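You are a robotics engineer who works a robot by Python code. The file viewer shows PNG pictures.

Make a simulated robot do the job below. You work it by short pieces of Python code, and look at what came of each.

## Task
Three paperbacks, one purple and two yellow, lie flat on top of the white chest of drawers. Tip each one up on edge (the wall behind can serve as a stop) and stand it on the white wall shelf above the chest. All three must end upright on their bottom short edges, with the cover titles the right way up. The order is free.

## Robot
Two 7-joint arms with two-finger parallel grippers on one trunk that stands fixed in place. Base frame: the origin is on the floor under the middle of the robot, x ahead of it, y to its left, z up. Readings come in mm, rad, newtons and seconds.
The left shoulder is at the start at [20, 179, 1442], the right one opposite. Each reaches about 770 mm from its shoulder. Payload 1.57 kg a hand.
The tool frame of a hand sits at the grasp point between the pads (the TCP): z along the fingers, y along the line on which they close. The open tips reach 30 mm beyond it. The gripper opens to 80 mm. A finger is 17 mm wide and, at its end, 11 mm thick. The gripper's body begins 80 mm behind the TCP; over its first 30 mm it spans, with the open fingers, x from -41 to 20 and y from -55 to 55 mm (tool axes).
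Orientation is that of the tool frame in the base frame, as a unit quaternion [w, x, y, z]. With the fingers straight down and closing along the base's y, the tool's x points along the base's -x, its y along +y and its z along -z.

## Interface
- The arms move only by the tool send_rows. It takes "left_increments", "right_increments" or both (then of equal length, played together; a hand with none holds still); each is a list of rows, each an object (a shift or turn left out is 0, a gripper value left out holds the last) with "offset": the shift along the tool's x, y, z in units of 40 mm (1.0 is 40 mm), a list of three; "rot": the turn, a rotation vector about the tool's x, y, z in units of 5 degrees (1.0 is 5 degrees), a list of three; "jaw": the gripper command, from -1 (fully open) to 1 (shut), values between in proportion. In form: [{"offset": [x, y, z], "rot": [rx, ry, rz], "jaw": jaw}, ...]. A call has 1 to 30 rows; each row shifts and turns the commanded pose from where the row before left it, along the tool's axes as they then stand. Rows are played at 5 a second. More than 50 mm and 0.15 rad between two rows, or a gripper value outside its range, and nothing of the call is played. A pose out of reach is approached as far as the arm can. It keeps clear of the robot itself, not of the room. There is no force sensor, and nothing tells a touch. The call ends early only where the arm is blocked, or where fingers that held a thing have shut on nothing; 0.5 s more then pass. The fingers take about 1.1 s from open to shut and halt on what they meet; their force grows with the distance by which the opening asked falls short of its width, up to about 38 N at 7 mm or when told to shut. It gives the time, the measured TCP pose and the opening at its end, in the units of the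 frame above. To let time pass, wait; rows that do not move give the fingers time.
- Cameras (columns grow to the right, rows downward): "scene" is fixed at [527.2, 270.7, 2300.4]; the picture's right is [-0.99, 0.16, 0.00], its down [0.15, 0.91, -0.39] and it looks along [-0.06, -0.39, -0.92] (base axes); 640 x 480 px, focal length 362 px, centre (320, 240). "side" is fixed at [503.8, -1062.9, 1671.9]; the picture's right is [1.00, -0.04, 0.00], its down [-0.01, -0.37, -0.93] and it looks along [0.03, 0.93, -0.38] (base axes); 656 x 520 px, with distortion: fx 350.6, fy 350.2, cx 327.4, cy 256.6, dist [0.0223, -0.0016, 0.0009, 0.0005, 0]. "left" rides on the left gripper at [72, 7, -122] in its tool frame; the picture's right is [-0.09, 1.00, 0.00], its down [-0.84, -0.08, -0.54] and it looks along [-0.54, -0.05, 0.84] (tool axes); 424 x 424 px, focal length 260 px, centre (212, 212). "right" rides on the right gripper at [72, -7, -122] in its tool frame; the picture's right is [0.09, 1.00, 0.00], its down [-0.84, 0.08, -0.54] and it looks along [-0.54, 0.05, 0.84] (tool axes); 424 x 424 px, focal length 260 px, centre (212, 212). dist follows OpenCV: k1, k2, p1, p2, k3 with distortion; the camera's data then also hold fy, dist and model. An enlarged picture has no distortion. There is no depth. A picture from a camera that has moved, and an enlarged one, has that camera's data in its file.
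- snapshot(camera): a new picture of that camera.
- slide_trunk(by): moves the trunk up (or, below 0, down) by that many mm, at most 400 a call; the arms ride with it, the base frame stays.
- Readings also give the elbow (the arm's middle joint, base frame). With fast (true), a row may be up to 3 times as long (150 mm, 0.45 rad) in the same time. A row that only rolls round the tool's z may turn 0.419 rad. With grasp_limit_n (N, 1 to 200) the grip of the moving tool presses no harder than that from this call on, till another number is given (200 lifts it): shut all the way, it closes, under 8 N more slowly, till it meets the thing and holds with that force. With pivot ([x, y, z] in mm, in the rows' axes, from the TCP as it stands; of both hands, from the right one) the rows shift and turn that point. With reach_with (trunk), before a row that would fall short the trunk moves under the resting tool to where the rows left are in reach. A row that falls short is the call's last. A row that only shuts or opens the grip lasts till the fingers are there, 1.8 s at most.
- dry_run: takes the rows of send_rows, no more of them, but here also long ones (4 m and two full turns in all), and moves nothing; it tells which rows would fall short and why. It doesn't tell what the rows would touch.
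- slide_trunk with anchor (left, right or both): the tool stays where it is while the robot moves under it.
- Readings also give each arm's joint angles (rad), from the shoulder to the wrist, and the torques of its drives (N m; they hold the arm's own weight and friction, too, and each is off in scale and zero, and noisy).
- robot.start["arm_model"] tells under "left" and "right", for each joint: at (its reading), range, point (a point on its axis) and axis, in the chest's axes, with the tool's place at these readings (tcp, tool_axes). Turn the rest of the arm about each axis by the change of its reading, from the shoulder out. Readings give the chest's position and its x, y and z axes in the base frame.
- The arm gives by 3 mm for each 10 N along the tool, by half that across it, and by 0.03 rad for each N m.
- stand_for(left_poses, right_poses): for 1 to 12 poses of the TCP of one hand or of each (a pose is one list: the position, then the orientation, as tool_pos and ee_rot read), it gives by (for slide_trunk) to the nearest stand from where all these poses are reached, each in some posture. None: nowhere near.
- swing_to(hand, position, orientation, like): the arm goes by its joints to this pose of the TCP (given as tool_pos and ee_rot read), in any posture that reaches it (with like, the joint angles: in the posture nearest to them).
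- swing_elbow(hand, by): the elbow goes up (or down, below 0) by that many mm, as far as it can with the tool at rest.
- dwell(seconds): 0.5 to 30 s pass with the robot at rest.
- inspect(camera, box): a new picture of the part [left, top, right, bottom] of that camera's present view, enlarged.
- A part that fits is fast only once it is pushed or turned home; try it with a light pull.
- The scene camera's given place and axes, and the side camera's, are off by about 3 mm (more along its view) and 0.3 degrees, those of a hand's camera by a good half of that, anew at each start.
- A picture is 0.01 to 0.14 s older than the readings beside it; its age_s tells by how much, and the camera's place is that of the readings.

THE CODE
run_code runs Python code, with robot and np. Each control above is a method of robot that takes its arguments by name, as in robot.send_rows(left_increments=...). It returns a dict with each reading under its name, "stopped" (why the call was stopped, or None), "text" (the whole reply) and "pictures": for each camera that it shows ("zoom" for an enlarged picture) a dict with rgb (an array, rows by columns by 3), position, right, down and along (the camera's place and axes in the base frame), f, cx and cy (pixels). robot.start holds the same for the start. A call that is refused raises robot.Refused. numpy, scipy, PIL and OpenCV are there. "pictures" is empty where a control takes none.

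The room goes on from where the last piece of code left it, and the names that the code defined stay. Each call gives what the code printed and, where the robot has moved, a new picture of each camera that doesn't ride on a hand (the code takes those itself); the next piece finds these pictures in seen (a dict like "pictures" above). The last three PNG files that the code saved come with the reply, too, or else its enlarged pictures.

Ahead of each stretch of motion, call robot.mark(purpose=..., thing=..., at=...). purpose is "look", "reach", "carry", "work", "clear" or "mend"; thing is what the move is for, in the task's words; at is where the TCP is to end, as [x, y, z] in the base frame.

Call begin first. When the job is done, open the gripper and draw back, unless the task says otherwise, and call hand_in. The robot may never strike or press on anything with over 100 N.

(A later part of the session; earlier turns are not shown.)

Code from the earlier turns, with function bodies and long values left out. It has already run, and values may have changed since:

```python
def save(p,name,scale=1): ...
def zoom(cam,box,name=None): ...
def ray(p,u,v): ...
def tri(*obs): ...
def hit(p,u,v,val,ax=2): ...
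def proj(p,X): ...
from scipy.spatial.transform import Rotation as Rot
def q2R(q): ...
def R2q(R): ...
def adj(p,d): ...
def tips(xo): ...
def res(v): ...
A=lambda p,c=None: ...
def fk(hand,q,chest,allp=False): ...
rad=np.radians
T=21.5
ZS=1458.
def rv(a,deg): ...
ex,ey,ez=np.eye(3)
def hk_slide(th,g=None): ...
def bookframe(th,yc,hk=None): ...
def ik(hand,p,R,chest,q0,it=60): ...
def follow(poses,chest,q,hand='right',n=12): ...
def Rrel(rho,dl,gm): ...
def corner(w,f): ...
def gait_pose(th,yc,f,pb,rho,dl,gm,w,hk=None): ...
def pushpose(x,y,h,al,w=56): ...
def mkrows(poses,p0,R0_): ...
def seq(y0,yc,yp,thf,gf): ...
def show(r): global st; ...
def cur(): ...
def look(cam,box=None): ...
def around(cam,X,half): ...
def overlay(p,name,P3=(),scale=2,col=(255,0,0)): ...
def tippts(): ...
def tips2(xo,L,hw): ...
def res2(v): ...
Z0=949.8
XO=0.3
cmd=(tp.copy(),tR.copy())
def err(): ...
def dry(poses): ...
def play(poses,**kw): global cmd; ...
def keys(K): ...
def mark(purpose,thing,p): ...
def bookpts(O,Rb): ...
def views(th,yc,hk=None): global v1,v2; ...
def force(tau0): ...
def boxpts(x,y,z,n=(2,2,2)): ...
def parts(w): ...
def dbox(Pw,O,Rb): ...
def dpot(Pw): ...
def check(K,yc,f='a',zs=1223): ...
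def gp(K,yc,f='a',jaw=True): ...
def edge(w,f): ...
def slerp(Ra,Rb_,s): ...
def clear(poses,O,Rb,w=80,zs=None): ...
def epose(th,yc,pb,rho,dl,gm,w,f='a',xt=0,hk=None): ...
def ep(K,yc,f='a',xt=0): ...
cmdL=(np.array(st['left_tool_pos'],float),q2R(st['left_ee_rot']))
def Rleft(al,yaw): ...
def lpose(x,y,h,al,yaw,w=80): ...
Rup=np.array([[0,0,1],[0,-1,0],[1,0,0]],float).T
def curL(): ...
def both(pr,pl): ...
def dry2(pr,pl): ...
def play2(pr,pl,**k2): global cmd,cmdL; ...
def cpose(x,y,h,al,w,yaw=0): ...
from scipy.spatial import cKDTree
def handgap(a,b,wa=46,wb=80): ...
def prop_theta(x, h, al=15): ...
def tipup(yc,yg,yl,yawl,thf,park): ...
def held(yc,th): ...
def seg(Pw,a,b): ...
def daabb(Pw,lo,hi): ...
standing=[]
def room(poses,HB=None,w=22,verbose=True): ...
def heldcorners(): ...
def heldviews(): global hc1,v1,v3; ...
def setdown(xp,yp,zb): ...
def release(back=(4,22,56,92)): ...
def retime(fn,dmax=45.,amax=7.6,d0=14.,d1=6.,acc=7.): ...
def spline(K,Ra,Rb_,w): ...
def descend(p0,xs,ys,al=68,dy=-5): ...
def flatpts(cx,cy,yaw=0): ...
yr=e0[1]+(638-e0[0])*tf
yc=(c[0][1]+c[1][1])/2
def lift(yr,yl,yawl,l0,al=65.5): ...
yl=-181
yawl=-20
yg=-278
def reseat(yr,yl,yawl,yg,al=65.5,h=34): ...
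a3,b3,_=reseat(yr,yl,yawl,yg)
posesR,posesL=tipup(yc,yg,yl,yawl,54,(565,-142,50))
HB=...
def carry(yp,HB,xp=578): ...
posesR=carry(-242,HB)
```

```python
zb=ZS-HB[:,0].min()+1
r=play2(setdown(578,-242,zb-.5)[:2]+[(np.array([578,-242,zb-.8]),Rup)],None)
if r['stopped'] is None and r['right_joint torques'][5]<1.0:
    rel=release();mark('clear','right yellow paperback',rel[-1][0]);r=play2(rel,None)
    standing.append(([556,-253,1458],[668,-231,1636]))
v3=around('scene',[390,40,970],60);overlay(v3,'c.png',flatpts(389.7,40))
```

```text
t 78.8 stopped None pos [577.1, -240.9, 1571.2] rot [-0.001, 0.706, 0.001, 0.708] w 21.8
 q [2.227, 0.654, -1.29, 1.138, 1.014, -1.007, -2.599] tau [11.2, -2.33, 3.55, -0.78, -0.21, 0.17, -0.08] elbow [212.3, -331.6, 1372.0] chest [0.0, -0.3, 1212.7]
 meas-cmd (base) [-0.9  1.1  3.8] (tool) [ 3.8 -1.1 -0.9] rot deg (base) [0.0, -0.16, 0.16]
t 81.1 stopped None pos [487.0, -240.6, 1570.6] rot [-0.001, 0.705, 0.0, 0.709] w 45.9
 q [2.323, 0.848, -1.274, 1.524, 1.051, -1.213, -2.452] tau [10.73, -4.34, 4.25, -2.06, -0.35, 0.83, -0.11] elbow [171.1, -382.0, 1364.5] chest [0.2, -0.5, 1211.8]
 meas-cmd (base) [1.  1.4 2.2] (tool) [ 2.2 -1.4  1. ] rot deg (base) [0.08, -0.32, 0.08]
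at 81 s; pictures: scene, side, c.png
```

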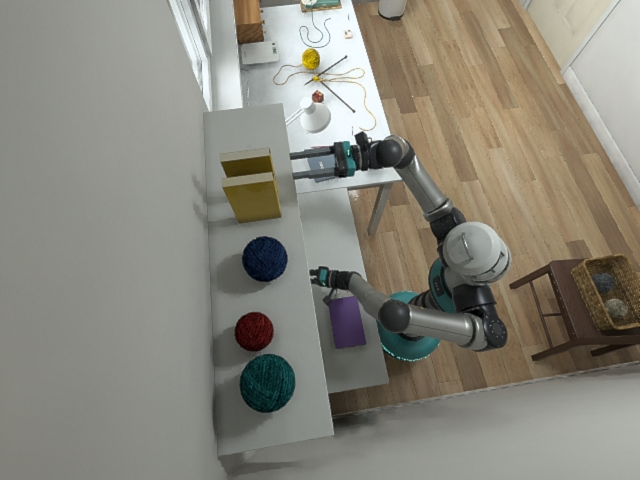

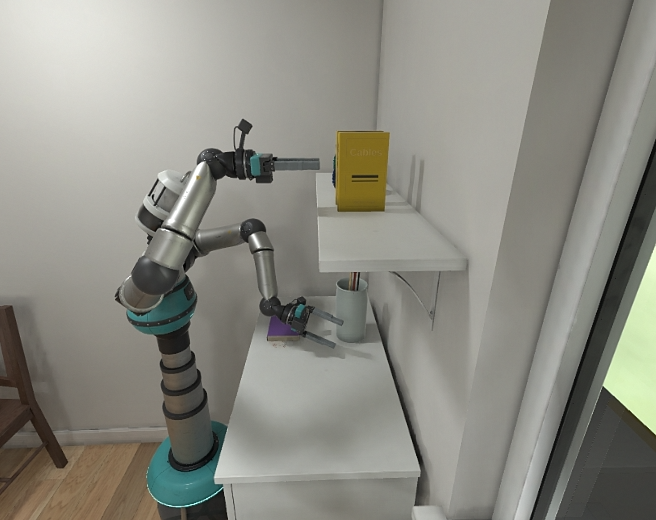

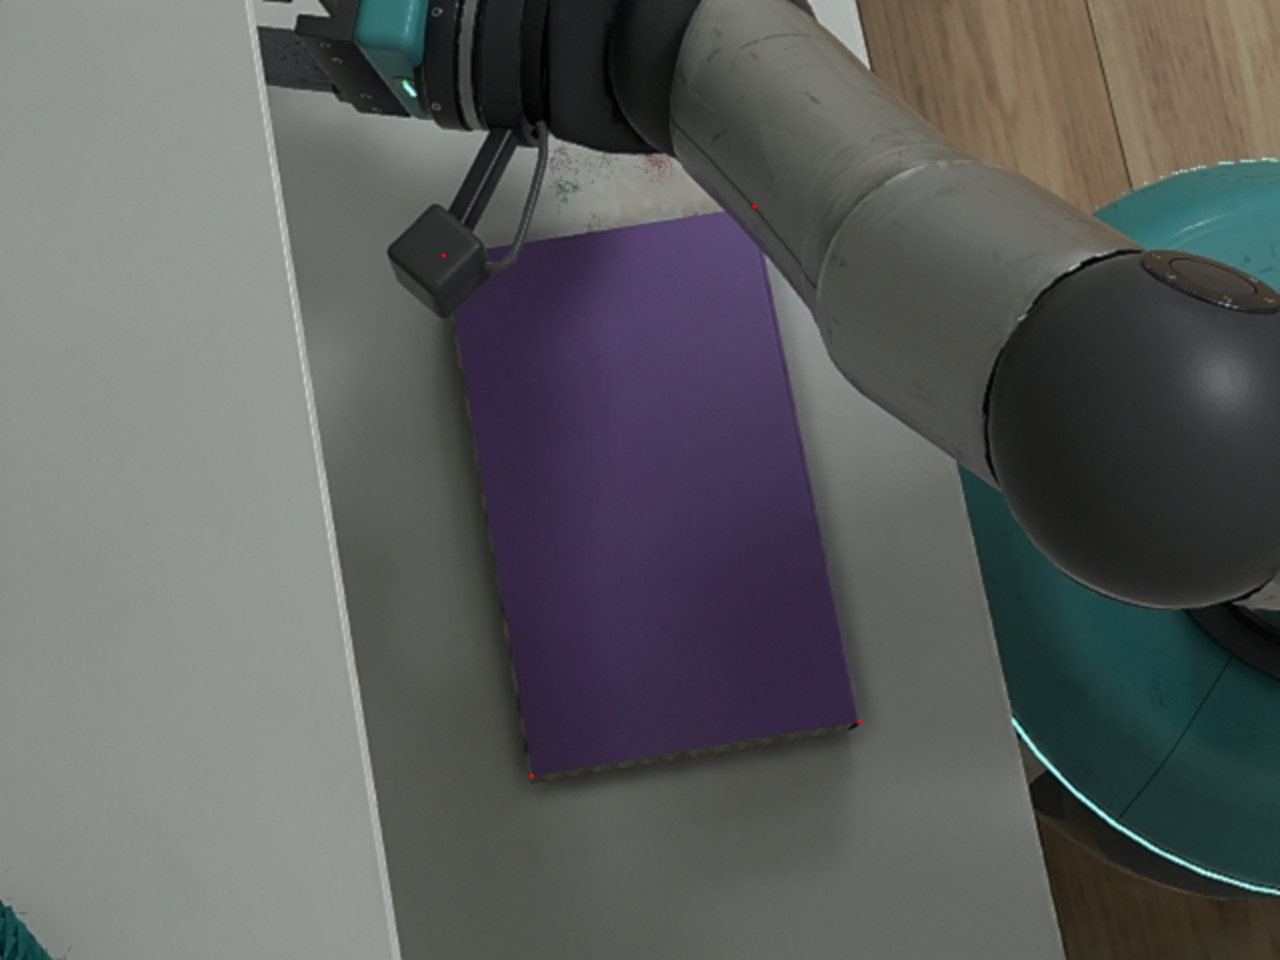

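```python
ch=np.array(st['chest position']);qL=st['left_joint angles'];print(qL)
Rdown=q2R([0,0,1,0])
def sidepose(R,pt,y,h,x=389.7): return np.array([x,y,Z0+h])-R@np.array(pt,float),R
cands={'two fingers':(Rleft(86,0),[XO-8.5,0,30],8),
       'pad':(rv(ex,-16)@rv(ey,0)@Rdown,edge(80,'a'),12),
       'flat60':(Rleft(35,-55),edge(80,'b'),12),
       'flat90':(Rleft(50,-90),edge(80,'b'),12)}
for nm,(R,pt,h) in cands.items():
    print(nm)
    a=sidepose(R,pt,142,45);b=sidepose(R,pt,136,h);c=sidepose(R,pt,-112,h);d=lpose(560,-110,50,15,-15)
    mid=((cmdL[0]+a[0])/2+[0,0,25],slerp(cmdL[1],R,.5))
    sq=[('mid',mid),('over',a),('down',b),('end',c),('prop',d)]
    follow(sq,ch,qL,hand='left',n=20)
    print(robot.dry_run(left_increments=mkrows([x[1] for x in sq],*cmdL))['text'])
```

```text
[1.96, -0.197, -2.456, 1.599, -2.859, 0.998, -2.248]
two fingers
mid      [ 467.5    7.1 1060.5] [2.45, 0.07, -2.57, 2.02, -2.02, 0.47, -2.69] err 0.000 elbow [ 224.9  184.  1420.8] wrist [ 337.5   39.2 1222.3] d 347
over     [ 387.6  150.2 1024.7] [1.66, 0.86, -1.61, 1.98, -1.57, 1.55, -3.0] err 0.586 elbow [ 231.4  380.3 1230.3] wrist [ 372.9  150.2 1234.2] d 355
down     [387.6 144.2 987.7] [1.77, 0.82, -1.87, 1.98, -1.57, 1.35, -3.0] err 0.558 elbow [ 236.7  372.3 1246.6] wrist [ 372.9  144.2 1197.2] d 355
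end      [ 387.6 -103.8  987.7] [1.63, 0.02, -1.69, 1.48, -1.57, 1.45, -3.0] err 0.256 elbow [ 311.7  157.9 1225.6] wrist [ 372.9 -103.8 1197.2] d 452
prop     [ 541.9 -105.5 1046.2] [1.89, -0.06, -2.34, 1.69, -2.86, 1.14, -2.39] err 0.005 elbow [ 301.3  140.9 1283.4] wrist [ 346.   -53.  1100.5] d 415
left hand would fall short: row 2, 3, 4, 5 (row 2: joint 3, 7 at its end (1 is at the shoulder); short by 130.0 mm and 0.506 rad; another posture of the arm reaches the last pose; with reach_with the robot looks for a place from which the rows are in reach)
pad
mid      [ 468.7  -12.  1065.4] [2.16, 0.22, -2.15, 1.9, -1.87, 1.02, -2.19] err 0.000 elbow [ 270.   218.8 1358.8] wrist [ 340.3   -9.  1231.6] d 372
over     [ 390.   111.8 1034.7] [2.05, 0.8, -2.1, 1.91, -1.14, 1.08, -2.23] err 0.000 elbow [ 221.8  371.4 1300. ] wrist [ 390.   169.7 1236.5] d 371
down     [ 390.   105.8 1001.7] [1.98, 0.78, -2.14, 1.91, -1.2, 1.0, -2.2] err 0.000 elbow [ 231.8  365.8 1288. ] wrist [ 390.   163.7 1203.5] d 370
end      [ 390.  -142.2 1001.7] [1.87, 0.02, -1.98, 1.47, -1.13, 0.95, -1.85] err 0.000 elbow [ 302.2  157.4 1286.6] wrist [ 390.   -84.3 1203.5] d 454
prop     [ 541.9 -105.5 1046.2] [2.06, -0.26, -2.57, 1.69, -2.77, 1.05, -2.09] err 0.000 elbow [ 276.5   88.3 1320.2] wrist [ 346.   -53.  1100.5] d 415
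every row is in reach
flat60
mid      [ 468.     3.6 1070.5] [1.87, 0.73, -2.12, 2.2, -2.86, 0.7, -3.0] err 0.139 elbow [ 246.6  355.8 1266.3] wrist [ 314.7  117.2 1159.3] d 305
over     [ 388.5  143.2 1044.8] [2.67, 1.49, -2.57, 2.04, -2.86, -0.72, -2.52] err 1.305 elbow [  58.6  467.8 1234.4] wrist [ 305.9  360.4 1252.6] d 341
down     [ 388.5  137.2 1011.8] [2.63, 1.47, -2.57, 2.11, -2.86, -0.61, -2.62] err 1.274 elbow [  62.9  466.9 1239. ] wrist [ 302.   341.  1243.5] d 327
end      [ 388.5 -110.8 1011.8] [1.85, 0.36, -2.17, 2.14, -2.86, 0.63, -3.0] err 0.025 elbow [ 294.2  259.6 1274.8] wrist [ 289.8   30.1 1132.2] d 318
prop     [ 541.9 -105.5 1046.2] [2.03, -0.23, -2.53, 1.69, -2.78, 1.06, -2.14] err 0.000 elbow [ 280.9   96.4 1316.1] wrist [ 346.   -53.  1100.5] d 415
left hand would fall short: row 1, 2, 3, 4, 5 (row 1: joint 3, 5 at its end (1 is at the shoulder); short by 148.0 mm and 0.314 rad; another posture of the arm reaches the last pose; with reach_with the robot looks for a place from which the rows are in reach)
flat90
mid      [ 468.4   -2.6 1069.8] [2.13, 0.62, -2.39, 2.04, -2.86, 0.22, -3.0] err 0.148 elbow [ 241.1  333.  1325.9] wrist [ 357.6  136.  1182.1] d 341
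over     [ 389.4  130.6 1043.5] [2.44, 0.76, -2.57, 1.82, -2.86, -0.91, -3.0] err 0.758 elbow [ 181.5  367.  1367.1] wrist [ 398.7  233.7 1277.2] d 388
down     [ 389.4  124.6 1010.5] [2.32, 0.74, -2.57, 1.8, -2.86, -0.84, -3.0] err 0.751 elbow [ 201.9  362.5 1348.8] wrist [ 408.5  231.5 1234. ] d 393
end      [ 389.4 -123.4 1010.5] [2.14, 0.07, -2.46, 1.73, -2.86, -0.33, -3.0] err 0.110 elbow [ 278.1  181.2 1349.9] wrist [ 389.6   11.6 1171.4] d 407
prop     [ 541.9 -105.5 1046.2] [1.96, -0.13, -2.43, 1.69, -2.83, 1.11, -2.28] err 0.000 elbow [ 293.2  121.4 1300.1] wrist [ 346.   -53.  1100.5] d 415
left hand would fall short: row 1, 2, 3, 4, 5 (row 1: joint 3, 5 at its end (1 is at the shoulder); short by 147.0 mm and 0.628 rad; another posture of the arm reaches the last pose; with reach_with the robot looks for a place from which the rows are in reach)
at 81 s; pictures: scene, side
```

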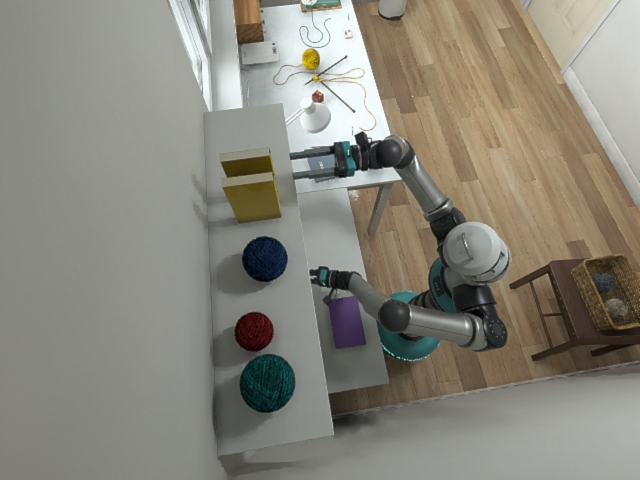

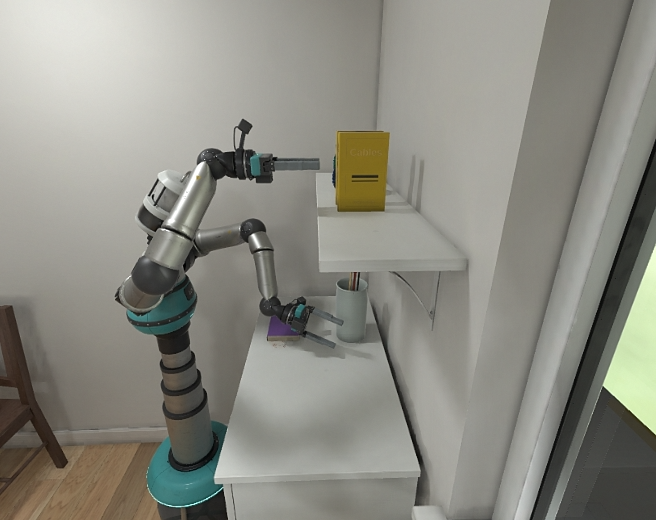

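```python
import time
def bez(a,b,dp,dr,w=None):
    def fn(s):
        k=4*s*(1-s);return (a[0]+(b[0]-a[0])*s+k*np.array(dp),Rot.from_rotvec(k*np.array(dr)).as_matrix()@slerp(a[1],b[1],s),w)
    return fn
def sim(poses,q,hand='left'):
    E=[];Q=[];em=0
    for t in poses:
        q,e,P=ik(hand,t[0],t[1],ch,q,12);E.append(P[3]);Q.append(q);em=max(em,e)
    return np.array(E),np.array(Q),em
Rpad=rv(ex,-12)@Rdown
over=sidepose(Rpad,edge(80,'a'),139,34)
rng=np.random.default_rng(0);out=[];t0=time.time()
while time.time()-t0<25:
    dp=np.array([rng.uniform(-40,10),rng.uniform(-70,70),rng.uniform(0,50)]);dr=rng.normal(0,.25,3)
    fn=bez(cmdL,over,dp,dr);E,Q,em=sim([fn(s) for s in np.linspace(0,1,15)[1:]],qL)
    out.append((E[:,1].max()+60*np.linalg.norm(dr)+.15*np.linalg.norm(dp)+3000*em+40*np.abs(np.diff(Q,axis=0)).max(),E[:,1].max(),em,dp,dr,Q[-1],np.abs(Q[:,5]).min()))
out.sort(key=lambda x:x[0]);print(len(out))
for o in out[:6]: print(round(o[0]),round(o[1]),round(o[2],4),o[3],o[4].round(2).tolist(),o[5].round(2).tolist(),round(o[6],2))
vw=look('side',[0,380,176,520]);save(vw,'a.png')
```

```text
2347
344 308 0.0 [ 9.3 43.3  5.8] [0.11, 0.17, -0.24] [2.32, 0.52, -2.55, 1.9, -0.83, 0.79, -2.39] 0.58
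345 306 0.0001 [ 1.8 -4.2  5.6] [0.22, 0.11, -0.39] [2.33, 0.51, -2.56, 1.9, -0.81, 0.78, -2.4] 0.57
345 310 0.0001 [ 3.8 65.4  4.3] [-0.12, 0.13, -0.16] [2.32, 0.52, -2.54, 1.9, -0.84, 0.79, -2.38] 0.5
345 305 0.0001 [-11.6  65.3  43.9] [0.02, 0.22, -0.17] [2.33, 0.5, -2.57, 1.9, -0.8, 0.77, -2.4] 0.59
346 305 0.0001 [-19.9  13.7  32.6] [-0.14, 0.2, -0.25] [2.33, 0.5, -2.56, 1.9, -0.81, 0.78, -2.4] 0.47
347 310 0.0001 [-23.   34.6  29.3] [0.01, 0.08, -0.3] [2.32, 0.52, -2.54, 1.9, -0.84, 0.79, -2.38] 0.56
at 81 s; pictures: a.png
```

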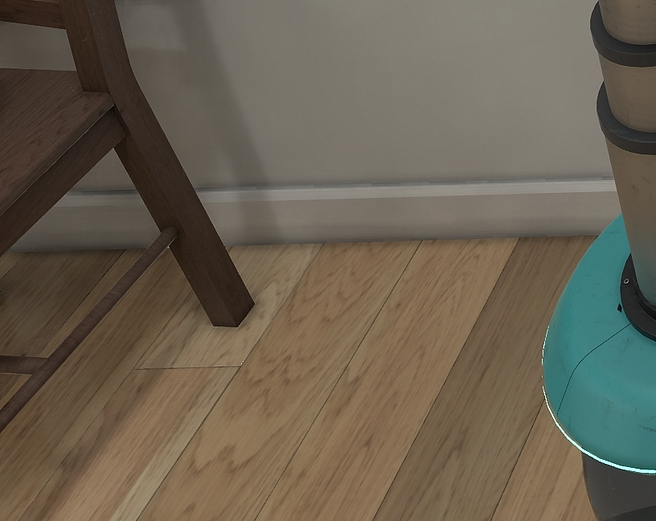

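```python
print('skirting foot',hit(vw,420,240,0))
def hookpose(y,h,lean,w=50):
    R=rv(ex,lean)@rv(ez,90)@Rdown
    return np.array([389.7,y,Z0+h])-R@np.array([8.5,0,30]),R,w
print(hookpose(0,0,27)[1].round(2).tolist())
def via(a,b,Rm,dp,w=None):
    r1=Rot.from_matrix(a[1]@Rm.T).as_rotvec();r2=Rot.from_matrix(b[1]@Rm.T).as_rotvec();m=np.linalg.norm(r1)/(np.linalg.norm(r1)+np.linalg.norm(r2))
    def fn(s):
        r=r1*(s-m)*(s-1)/m+r2*s*(s-m)/(1-m)
        return (a[0]+(b[0]-a[0])*s+4*s*(1-s)*np.array(dp),Rot.from_rotvec(r).as_matrix()@Rm,w)
    return fn
over=hookpose(150,34,27)
print('turn',np.degrees(Rot.from_matrix(over[1]@cmdL[1].T).magnitude()),slerp(cmdL[1],over[1],.5).round(2).tolist())
rr=Rot.from_matrix(over[1]@cmdL[1].T).as_rotvec();a_=np.linalg.norm(rr)
Rm0=[Rot.from_rotvec(x).as_matrix()@cmdL[1] for x in(rr/2,rr/a_*(a_-2*np.pi)/2)];Rm0=min(Rm0,key=lambda R:R[0,0]);print(Rm0.round(2).tolist())
LPT=np.vstack(list(parts(80).values()))*[1,-1,1]
out=[];t0=time.time()
while time.time()-t0<20:
    dp=np.array([rng.uniform(-60,10),rng.uniform(-70,70),rng.uniform(0,50)]);dr=rng.normal(0,.2,3)
    fn=via(cmdL,over,Rot.from_rotvec(dr).as_matrix()@Rm0,dp);ps=[fn(s) for s in np.linspace(0,1,21)[1:]];E,Q,em=sim(ps,qL)
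    pot=min(dpot(LPT@t[1].T+t[0]) for t in ps[1:10]);low=min((LPT@t[1].T+t[0])[:,2].min() for t in ps)-Z0
    out.append((E[:,1].max()+60*np.linalg.norm(dr)+.15*np.linalg.norm(dp)+3000*em+40*np.abs(np.diff(Q,axis=0)).max()+3*max(0,45-pot)+3*max(0,33-low),E[:,1].max(),em,dp,dr,Q[-1],pot,low))
out.sort(key=lambda x:x[0]);print(len(out))
for o in out[:6]: print(round(o[0]),round(o[1]),round(o[2],4),o[3],o[4].round(2).tolist(),o[5].round(2).tolist(),round(o[6]),round(o[7]))
```

```text
skirting foot [-602.7  387.6    0. ]
[[-0.0, -1.0, 0.0], [-0.89, 0.0, 0.45], [-0.45, 0.0, -0.89]]
turn 179.3129503788315 [[-0.56, -0.38, 0.73], [0.3, 0.74, 0.61], [-0.77, 0.56, -0.3]]
[[-0.56, -0.38, 0.73], [0.3, 0.74, 0.61], [-0.77, 0.56, -0.3]]
845
323 258 0.0001 [-40.  -33.2  43.1] [0.05, 0.67, -0.35] [2.06, 0.35, -2.24, 1.8, -1.35, 1.48, -0.33] 49 34
332 285 0.0001 [-40.7 -25.   31.8] [-0.23, 0.47, 0.02] [1.86, 0.46, -1.97, 1.8, -1.51, 1.71, -0.3] 47 34
333 296 0.001 [-27.3 -45.7  20.2] [-0.0, 0.33, -0.02] [1.68, 0.51, -1.74, 1.8, -1.64, 1.89, -0.3] 52 34
334 293 0.0001 [-22.6 -43.1  35.4] [-0.2, 0.37, 0.05] [1.75, 0.5, -1.83, 1.8, -1.59, 1.82, -0.3] 46 34
334 293 0.0001 [-29.1 -43.2  32.7] [-0.17, 0.38, -0.07] [1.75, 0.49, -1.84, 1.8, -1.59, 1.81, -0.3] 49 34
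334 284 0.0001 [-40.  -33.6  10.6] [-0.19, 0.54, 0.01] [1.87, 0.46, -1.98, 1.8, -1.5, 1.7, -0.3] 49 34
at 81 s; pictures: none, as the robot has not moved
```

```python
def elbow_bound(t):
    wr=t[0]-210*t[1][:,2];s=np.array([20,179,ch[2]]);d=np.linalg.norm(wr-s);u=(wr-s)/d;a=(293**2-270**2+d*d)/(2*d)
    return s[1]+a*u[1]+np.sqrt(293**2-a*a)*np.sqrt(1-u[1]**2)
_,_,_,dp,dr,*_=out[0]
over=hookpose(152,30,27)
f1=via(cmdL,over,Rot.from_rotvec(dr).as_matrix()@Rm0,dp,50)
go=retime(f1,amax=8.2,d0=22,d1=24)+[hookpose(151,16,27),hookpose(147,7,27),hookpose(142,5,27)]
pull=[hookpose(k[0],5,27) for k in keys([[0,142],[1,135],[3,102],[10,-66],[12,-98],[13,-104]])]
E,Q,em=sim(go+pull,qL);print('elbow y',E[:,1].max(),'bound',max(elbow_bound(t) for t in go+pull),em,Q[-1].round(2).tolist())
print('pot',min(dpot(LPT@t[1].T+t[0]) for t in go+pull),'shelf',min(daabb(LPT@t[1].T+t[0],[509,-551,1432],[749,348,1458]) for t in go+pull))
print('book',[round(daabb(LPT@t[1].T+t[0],[334,-49,950],[445,129,972])) for t in go])
if dry2(None,go) and max(elbow_bound(t) for t in go+pull)<320:
    mark('reach','purple paperback',go[-1][0]);r=play2(None,go)
    if r['stopped'] is None and np.linalg.norm(curL()[0]-cmdL[0])<4 and dry2(None,pull):
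        mark('work','purple paperback',pull[-1][0]);r=play2(None,pull)
    v1=around('side',[390,-200,970],60);overlay(v1,'a.png',flatpts(389.7,-201))
```

```text
elbow y 260.4951126135867 bound 300.12172108866014 0.08159387176398988 [1.71, -0.4, -2.01, 0.85, -1.3, 1.73, -0.36]
pot 47.74600070055891 shelf 209.47474321130701
book [63, 71, 81, 83, 80, 75, 67, 61, 56, 53, 50, 47, 46, 45, 43, 41, 39, 36, 33, 30, 26, 22, 18, 14, 15, 24, 17, 9, 4]
left_increments 29 max step 15.8 7.9
dry: every row is in reach
t 87.3 stopped None pos [487.1, -240.6, 1570.8] rot [-0.002, 0.706, 0.001, 0.708] w 45.9
 q [2.323, 0.846, -1.274, 1.518, 1.052, -1.213, -2.456] tau [10.46, -4.09, 4.17, -1.73, -0.41, 0.87, -0.07] elbow [168.9, -380.3, 1363.6] chest [-0.4, -0.3, 1211.2]
 meas-cmd (base) [1.1 1.4 2.4] (tool) [ 2.4 -1.4  1.1] rot deg (base) [0.08, -0.16, 0.24]
 L [390.2, 134.7, 983.9] err [ 0.5 -1.3 -1.5] [ 0.1 -0.1 -0.1] w 50.2 q [1.885, 0.382, -2.108, 1.782, -1.484, 1.569, -0.272] tau [12.34, 0.0, 4.52, -1.28, -0.06, 0.51, -0.02] elbow [288.8, 265.7, 1282.0]
left_increments 13 max step 26.6 0.0
dry: every row is in reach
t 90.3 stopped None pos [487.2, -240.8, 1570.7] rot [-0.001, 0.706, 0.0, 0.708] w 45.9
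 q [2.323, 0.843, -1.271, 1.513, 1.052, -1.215, -2.461] tau [11.09, -4.44, 4.33, -2.15, -0.39, 0.78, -0.08] elbow [172.5, -379.2, 1361.3] chest [-0.7, -0.2, 1210.0]
 meas-cmd (base) [1.2 1.2 2.3] (tool) [ 2.3 -1.2  1.2] rot deg (base) [0.08, -0.16, 0.08]
 L [389.3, -110.2, 984.5] err [-0.4 -0.2 -0.9] [ 0.1  0.1 -0.2] w 50.2 q [1.545, -0.412, -1.709, 0.824, -1.66, 1.908, -0.358] tau [11.84, -0.18, 3.22, -0.36, -0.12, 0.09, -0.01] elbow [277.4, 39.5, 1199.7]
at 90 s; pictures: scene, side, a.png
```

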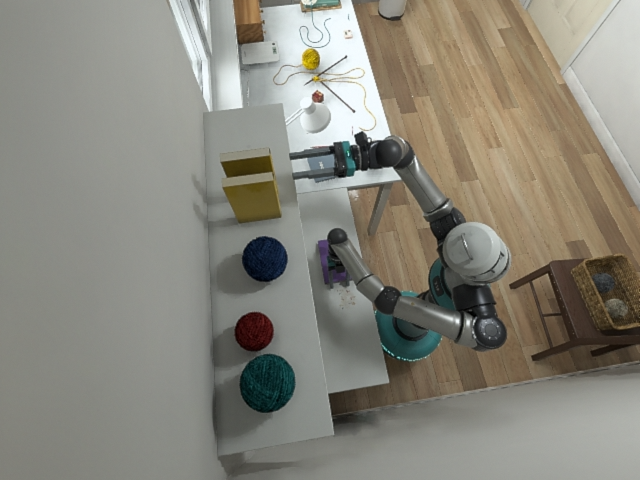

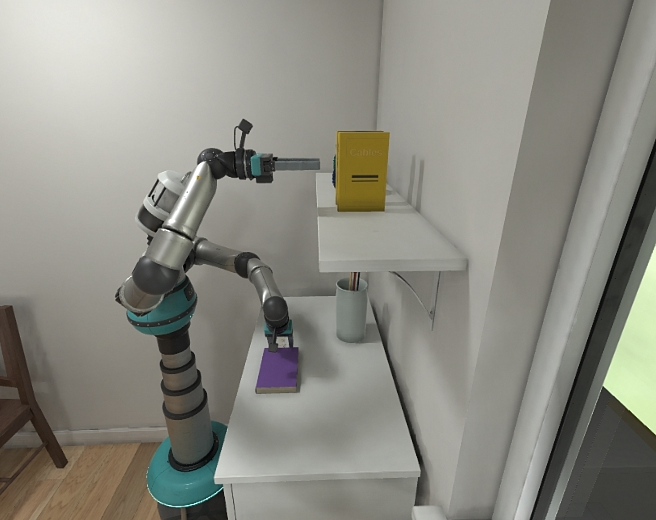

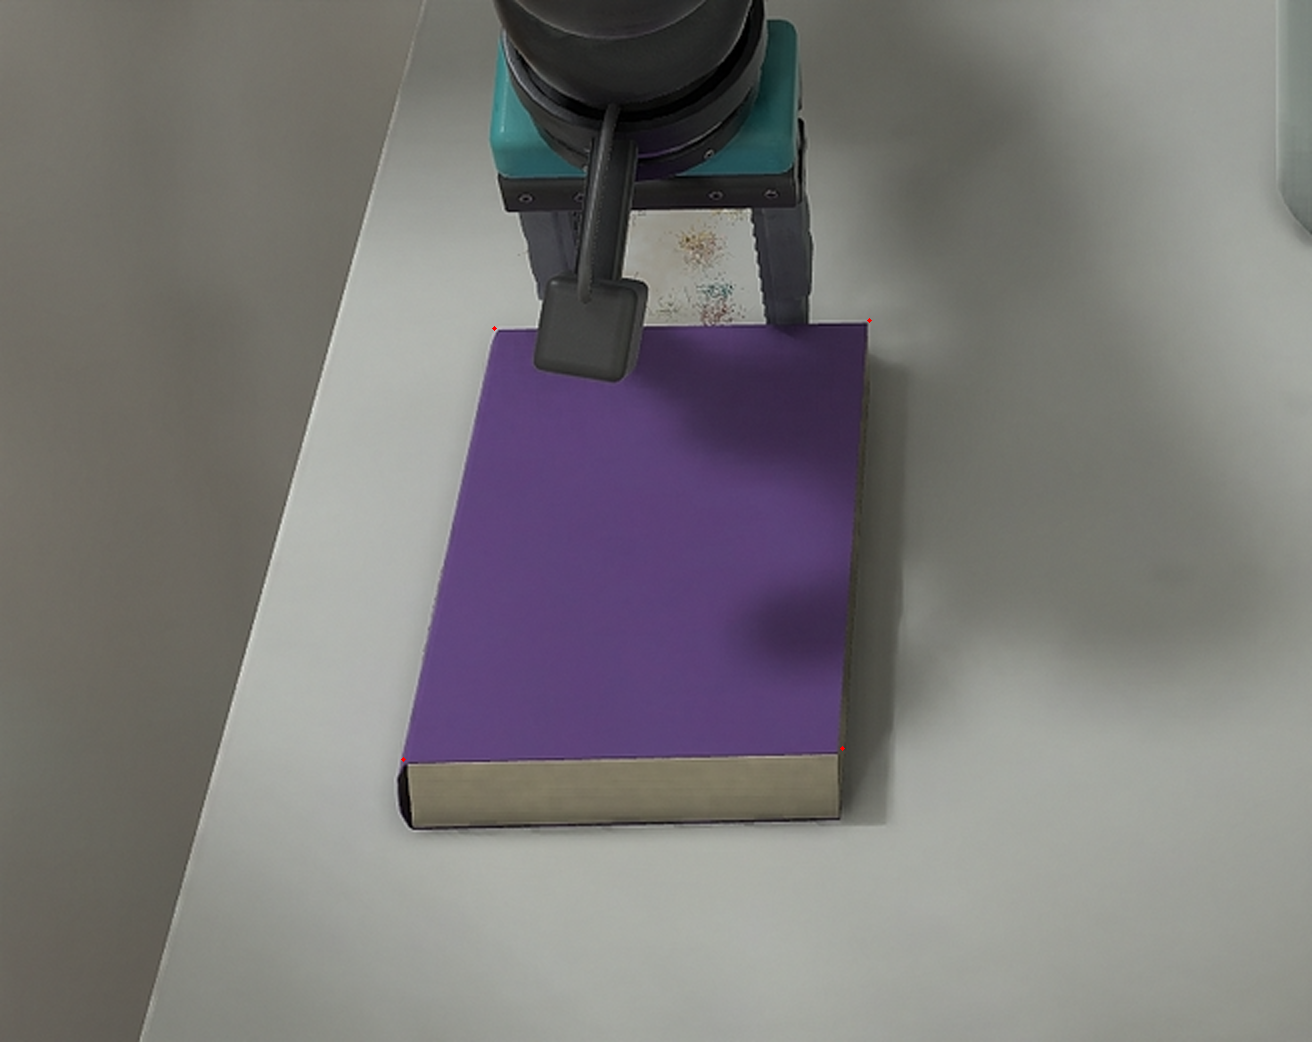

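```python
c=[hit(v1,u/2,v/2,Z0+22) for u,v in[(838,753),(867,323),(407,763)]];print(c);cy=(c[0][1]+c[1][1])/2
for yr_,yl_,yw in[(-223,-148,-16),(-223,-146,-15),(-226,-150,-17),(-218,-144,-15)]:
    a3,b3,_=reseat(yr_,yl_,yw,yr_-22)
    print(yr_,yl_,yw,'gap',round(min(handgap(a,b) for a,b in zip(a3,b3))),'pot',round(min(dpot(LPT@t[1].T+t[0]) for t in b3)))
ch=np.array(st['chest position']);qL=st['left_joint angles']
up=[hookpose(-99,10,26),hookpose(-90,26,22)]
park=lpose(560,-112,52,15,-15)
out=[];t0=time.time()
_,Q,_=sim(up,qL);q1=Q[-1]
while time.time()-t0<20:
    dp=np.array([rng.uniform(-60,10),rng.uniform(0,90),rng.uniform(0,50)]);dr=rng.normal(0,.25,3)+[0,.3,0]
    fn=via(up[-1],park,Rot.from_rotvec(dr).as_matrix()@Rm0,dp);ps=[fn(s) for s in np.linspace(0,1,21)[1:]];E,Q,em=sim(ps,q1)
    pot=min(dpot(LPT@t[1].T+t[0]) for t in ps[8:]);low=min((LPT@t[1].T+t[0])[:,2].min() for t in ps[1:])-Z0
    out.append((60*np.linalg.norm(dr)+.4*np.linalg.norm(dp)+3000*em+40*np.abs(np.diff(Q,axis=0)).max()+3*max(0,35-pot)+3*max(0,32-low),E[:,1].max(),em,dp,dr,Q[-1],pot,low))
out.sort(key=lambda x:x[0])
for o in out[:4]: print(round(o[0]),round(o[1]),round(o[2],4),o[3],o[4].round(2).tolist(),o[5].round(2).tolist(),round(o[6]),round(o[7]))
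_,_,_,dp,dr,*_=out[0]
back=up+retime(via(up[-1],park,Rot.from_rotvec(dr).as_matrix()@Rm0,dp,80),amax=8.2,d0=30,d1=18)
ys=cy+3.5
dn=descend(cmd[0],333.5,ys,al=71,dy=0);print(len(back),len(dn))
dn=[(cmd[0],cmd[1],46)]*(len(back)-len(dn))+dn
ER,QR,emR=sim(dn,st['right_joint angles'],'right');EL,QL,emL=sim(back,qL)
def armgap(a,ea,b,eb):
    fa=np.linspace(ea,a[0]-210*a[1][:,2],12);fb=np.linspace(eb,b[0]-210*b[1][:,2],12)
    ha=np.vstack(list(parts(46).values()))@a[1].T+a[0];hb=LPT@b[1].T+b[0];d=lambda x,y:cKDTree(x).query(y)[0].min()
    return min(d(fa,fb)-92,d(fa,hb)-46,d(ha,fb)-46,d(ha,hb))
print('arm gap',[round(armgap(*x)) for x in zip(dn,ER,back,EL)],emR,emL,QR[-1].round(2).tolist())
room(dn,None,46,False)
dry2(dn,back)
```

```text
[array([ 444.3, -292. ,  971.8]), array([ 444.6, -114.2,  971.8]), array([ 335.5, -291.8,  971.8])]
-223 -148 -16 gap 15 pot 7
-223 -146 -15 gap 15 pot 9
-226 -150 -17 gap 16 pot 6
-218 -144 -15 gap 13 pot 8
39 103 0.0001 [-23.3  20.1  15.6] [-0.05, 0.27, -0.16] [2.02, -0.21, -2.5, 1.68, -2.78, 1.07, -2.18] 36 34
41 101 0.0001 [-31.1  17.2  38.2] [-0.09, 0.22, -0.03] [2.03, -0.21, -2.51, 1.68, -2.78, 1.06, -2.17] 39 41
42 96 0.0 [-17.4   6.8  23.5] [0.08, 0.21, -0.33] [2.04, -0.23, -2.53, 1.68, -2.77, 1.05, -2.14] 38 37
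43 111 0.0 [-7.6  1.   5.7] [-0.16, 0.33, -0.39] [2.0, -0.18, -2.47, 1.68, -2.8, 1.08, -2.23] 35 32
26 19
arm gap [245, 243, 238, 232, 226, 221, 216, 220, 227, 233, 236, 232, 214, 192, 168, 144, 123, 103, 89, 72, 52, 38, 32, 40, 48, 53] 9.705097353743868e-05 1.7210602456363882e-05 [1.63, 1.2, -1.7, 2.42, 1.22, -1.4, -0.32]
min: shelf   77 pot  241 wall  233 left  -20 bracket  204 yarn  140 books   42 reach  233
right_increments 26 max step 44.5 7.51
left_increments 26 max step 19.8 7.99
dry: every row is in reach
at 90 s; pictures: scene, side
```

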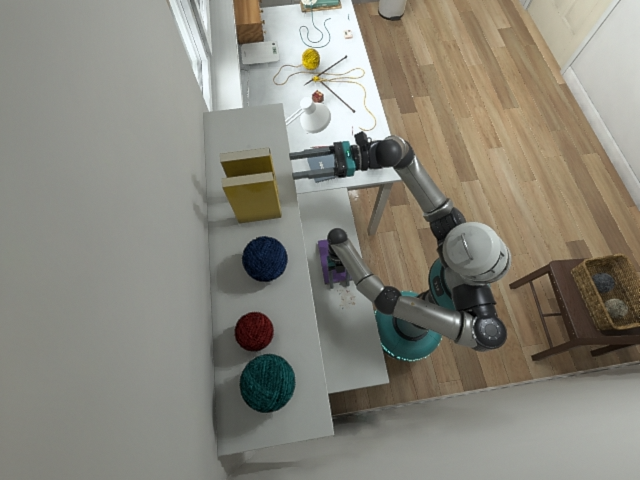

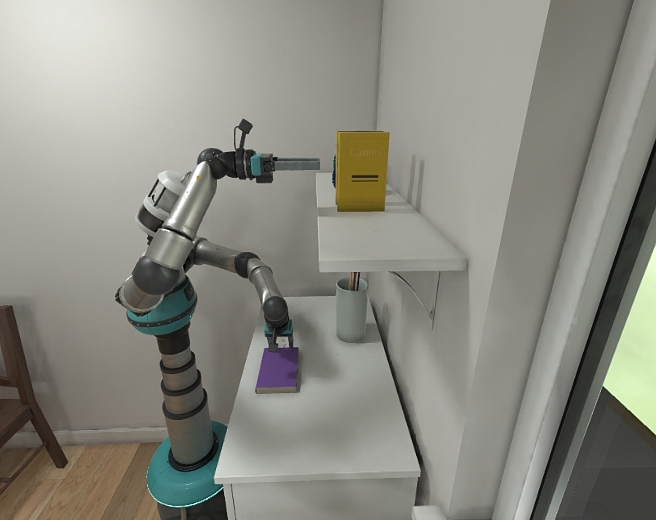

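```python
ys=cy
pe,Re,_=cpose(326,ys,12,72,46);p0=cmd[0]
K=[[0,*p0,0],[2,p0[0]-50,p0[1]-26,p0[2]-35,.09],[6,385,-315,1410,.36],[12,355,-305,1170,.76],[16,pe[0]-5,pe[1]-22,pe[2]+38,.97],[19,*pe,1]]
dn=retime(spline(K,Rup,Re,46));back2=back+[back[-1]]*2
dn=[(cmd[0],cmd[1],46)]*(len(back2)-len(dn))+dn
xs=keys([[0,326],[1,334],[3,370],[11,598],[13,629],[14,636]])[:,0]
pu=[cpose(x,ys,12,72-6*(x-326)/310,46) for x in xs]
ER,QR,emR=sim(dn+pu,st['right_joint angles'],'right');bl=back2+[back[-1]]*len(pu);EL,QL,emL=sim(bl,qL)
g=[round(armgap(*x)) for x in zip(dn+pu,ER,bl,EL)];print('arm gap',g);room(dn,None,46,False)
if min(g)>20 and dry2(dn,back2):
    mark('reach','purple paperback',dn[-1][0]);r=play2(dn,back2)
    if r['stopped'] is None and np.linalg.norm(cur()[0]-cmd[0])<4 and np.linalg.norm(curL()[0]-cmdL[0])<5 and dry2(pu,None):
        mark('work','purple paperback',pu[-1][0]);r=play2(pu,None);tau_free=np.array(st['right_joint torques'])
    views(0,cy)
```

```text
arm gap [245, 243, 238, 232, 226, 221, 216, 213, 217, 224, 231, 236, 239, 233, 217, 198, 180, 162, 147, 134, 125, 111, 96, 83, 75, 70, 61, 56, 54, 52, 47, 44, 33, 32, 33, 32, 35, 36, 37, 38, 38, 36]
min: shelf   69 pot  241 wall  233 left  -15 bracket  195 yarn  140 books   42 reach  247
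right_increments 28 max step 42.8 7.28
left_increments 28 max step 19.8 7.99
dry: every row is in reach
t 96.2 stopped None pos [338.1, -204.2, 998.1] rot [-0.111, 0.699, -0.697, 0.112] w 45.9
 q [1.66, 1.211, -1.733, 2.41, 1.234, -1.386, -0.335] tau [9.03, -0.66, 5.27, 0.03, -0.25, 0.18, -0.07] elbow [147.3, -444.9, 1219.1] chest [0.1, -0.3, 1210.9]
 meas-cmd (base) [-0.5 -1.4  0.7] (tool) [ 1.4  0.3 -0.8] rot deg (base) [-0.11, -0.15, 0.15]
 L [542.3, -106.8, 1046.0] err [ 0.4  0.7 -2.2] [0.1 0.1 0. ] w 79.9 q [1.923, -0.103, -2.382, 1.679, -2.84, 1.122, -2.34] tau [12.2, 2.67, 3.52, -2.5, -0.6, 0.87, -0.05] elbow [302.0, 131.4, 1293.4]
right_increments 14 max step 32.2 0.63
dry: every row is in reach
t 99.3 stopped None pos [642.8, -202.7, 999.7] rot [0.143, -0.692, 0.693, -0.146] w 46.0
 q [1.541, 0.415, -1.602, 0.78, 1.419, -1.14, -1.164] tau [18.83, 0.11, 4.12, -0.11, -0.2, 0.58, -0.02] elbow [298.3, -271.5, 1204.9] chest [0.2, 0.5, 1213.7]
 meas-cmd (base) [-2.   0.1  1.1] (tool) [-0.1  1.4 -1.9] rot deg (base) [-0.22, 0.43, -0.13]
at 99 s; pictures: scene, side, a.png, b.png
```

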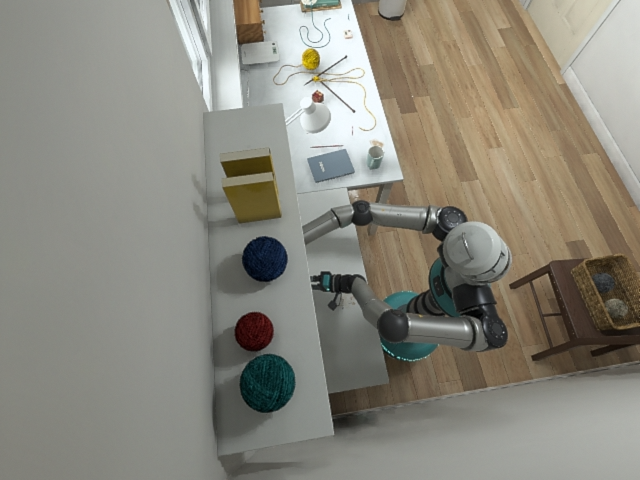

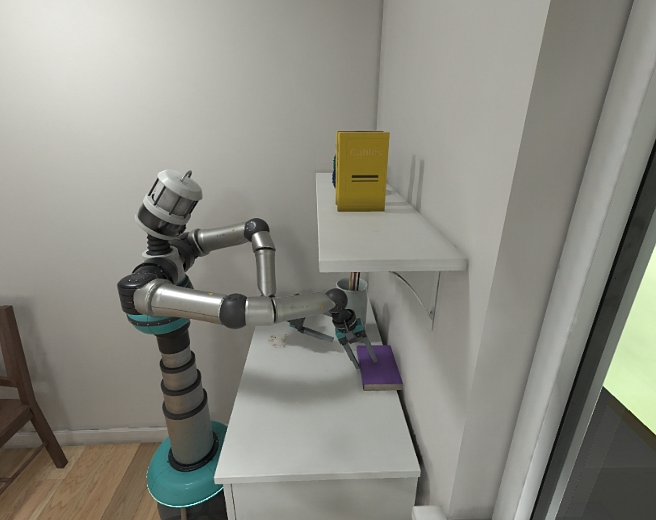

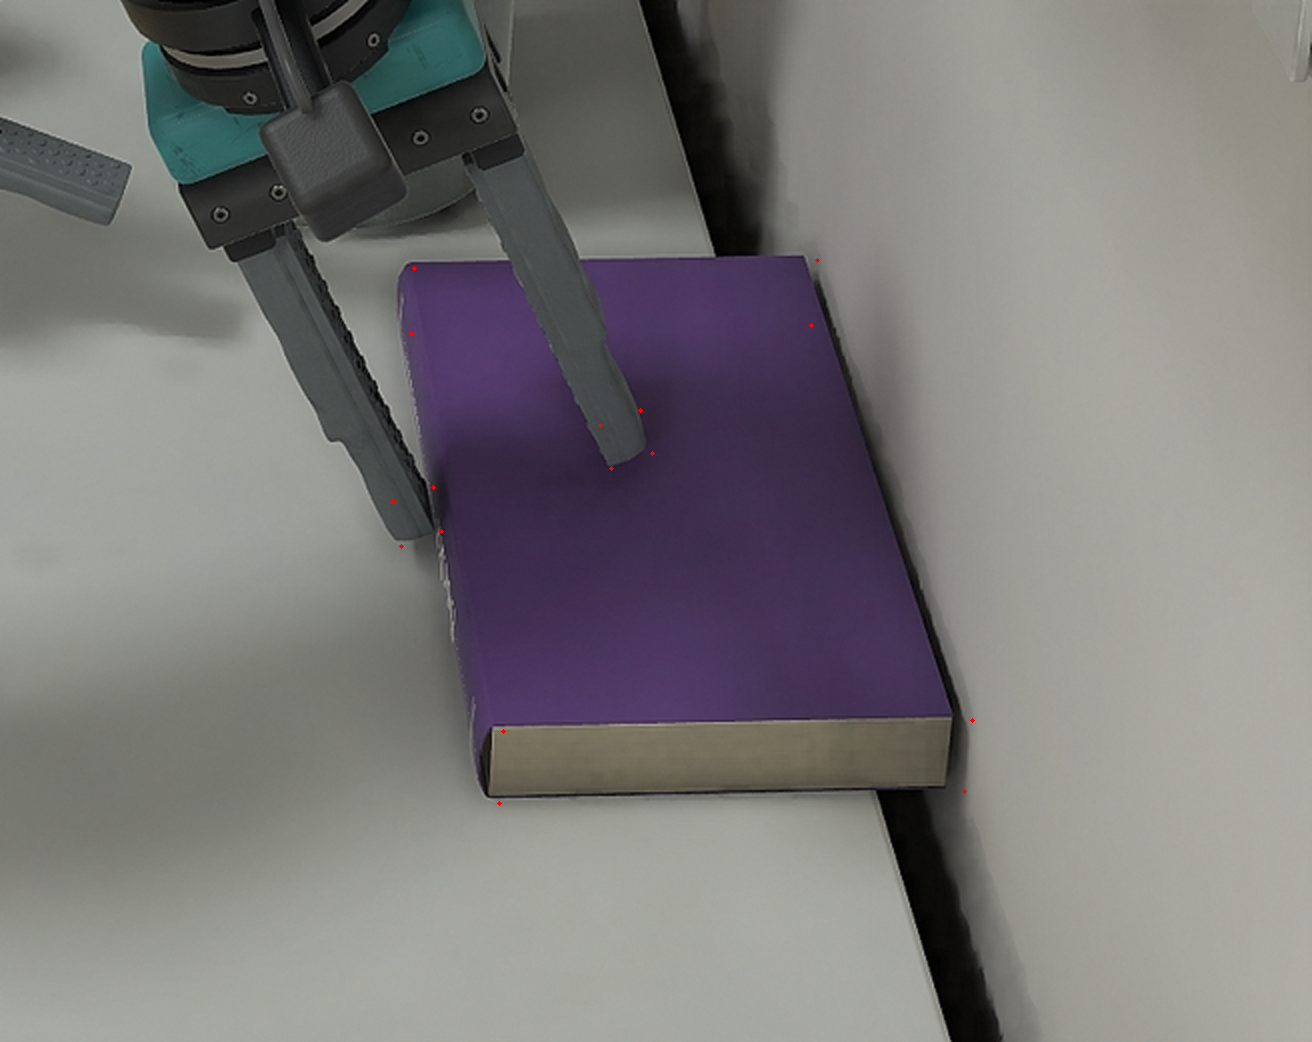

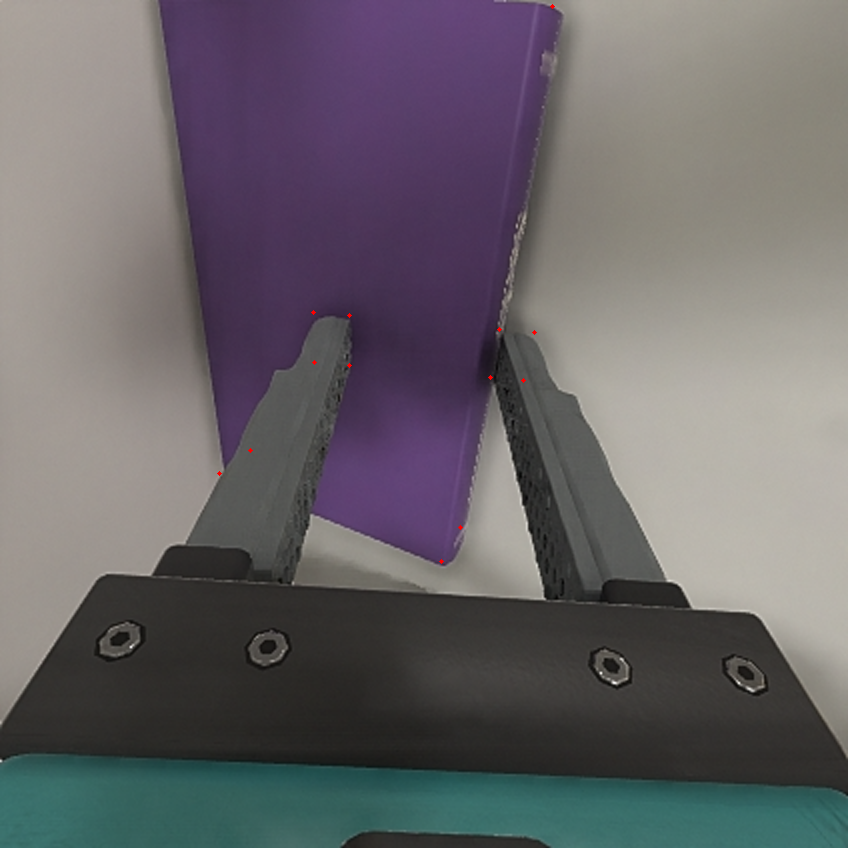

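```python
c=[hit(v1,u/2,v/2,Z0+T) for u,v in[(951,715),(804,256)]];yc=(c[0][1]+c[1][1])/2;print(c,yc)
yr=-231;yl=-146;yawl=-13;yg=-238
K=[[0,636,ys,12,66,46],[1,629,ys-3,12,66,46],[3,629,yr+3,12,66,46],[4,637,yr,12,66,46],[5,645,yr,12.5,66,46],[6,648,yr,16,66,46],[8,648.5,yr,29,66,46],[9,649,yr,34,66,46]]
a2=[cpose(*k) for k in keys(K)]
KL=[[0,560,-112,52,15,-15],[2,572,-119,45,15,-14.6],[7,620,yl+3,17,15,yawl],[9,628,yl,14,15,yawl]]
b2=[lpose(*k) for k in keys(KL)]
a3,b3,_=reseat(yr,yl,yawl,yg,66,34)
print('gap',round(min(handgap(a,b) for a,b in zip(a2+a3,b2+b3))),'pot',round(min(dpot(LPT@t[1].T+t[0]) for t in b2+b3)))
if dry2(a2+a3,b2+b3):
    mark('work','purple paperback',a2[-1][0])
    r=play2(a2,b2);force(tau_free)
    views(10.5,yc,T)
    vl=robot.snapshot(camera='left')['pictures']['left'];save(vl,'c.png',2)
```

```text
[array([ 744.4, -290.1,  971.3]), array([ 745.8, -112.5,  971.3])] -201.29166408822778
gap 19 pot 13
right_increments 24 max step 13.6 5.52
left_increments 24 max step 14.3 0.42
dry: every row is in reach
t 102.2 stopped None pos [650.1, -230.7, 1020.1] rot [0.135, -0.693, 0.695, -0.135] w 48.0
 q [1.566, 0.353, -1.543, 0.538, 1.471, -1.203, -1.37] tau [24.29, -0.4, 4.56, -1.18, -0.88, 5.27, -0.1] elbow [304.2, -253.1, 1211.9] chest [-1.8, 0.4, 1212.4]
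 meas-cmd (base) [-7.7  0.  -0.5] (tool) [-0.   7.2 -2.7] rot deg (base) [0.03, 1.98, -0.16]
 L [608.8, -141.4, 1007.3] err [-1.   0.7 -2.9] [ 0.  -0.2  0.1] w 79.9 q [1.66, -0.232, -2.367, 1.133, -2.829, 0.902, -2.491] tau [13.27, 1.17, 3.15, -3.21, -0.67, 0.66, -0.05] elbow [300.4, 91.9, 1217.2]
force on book [21.3  0.2 -0.5] dtau [5.46, -0.51, 0.44, -1.07, -0.68, 4.69, -0.08] fit [4.36, -1.09, 1.57, -0.43, -0.82, 4.59, 0.16]
at 102 s; pictures: scene, side, a.png, b.png, c.png
```

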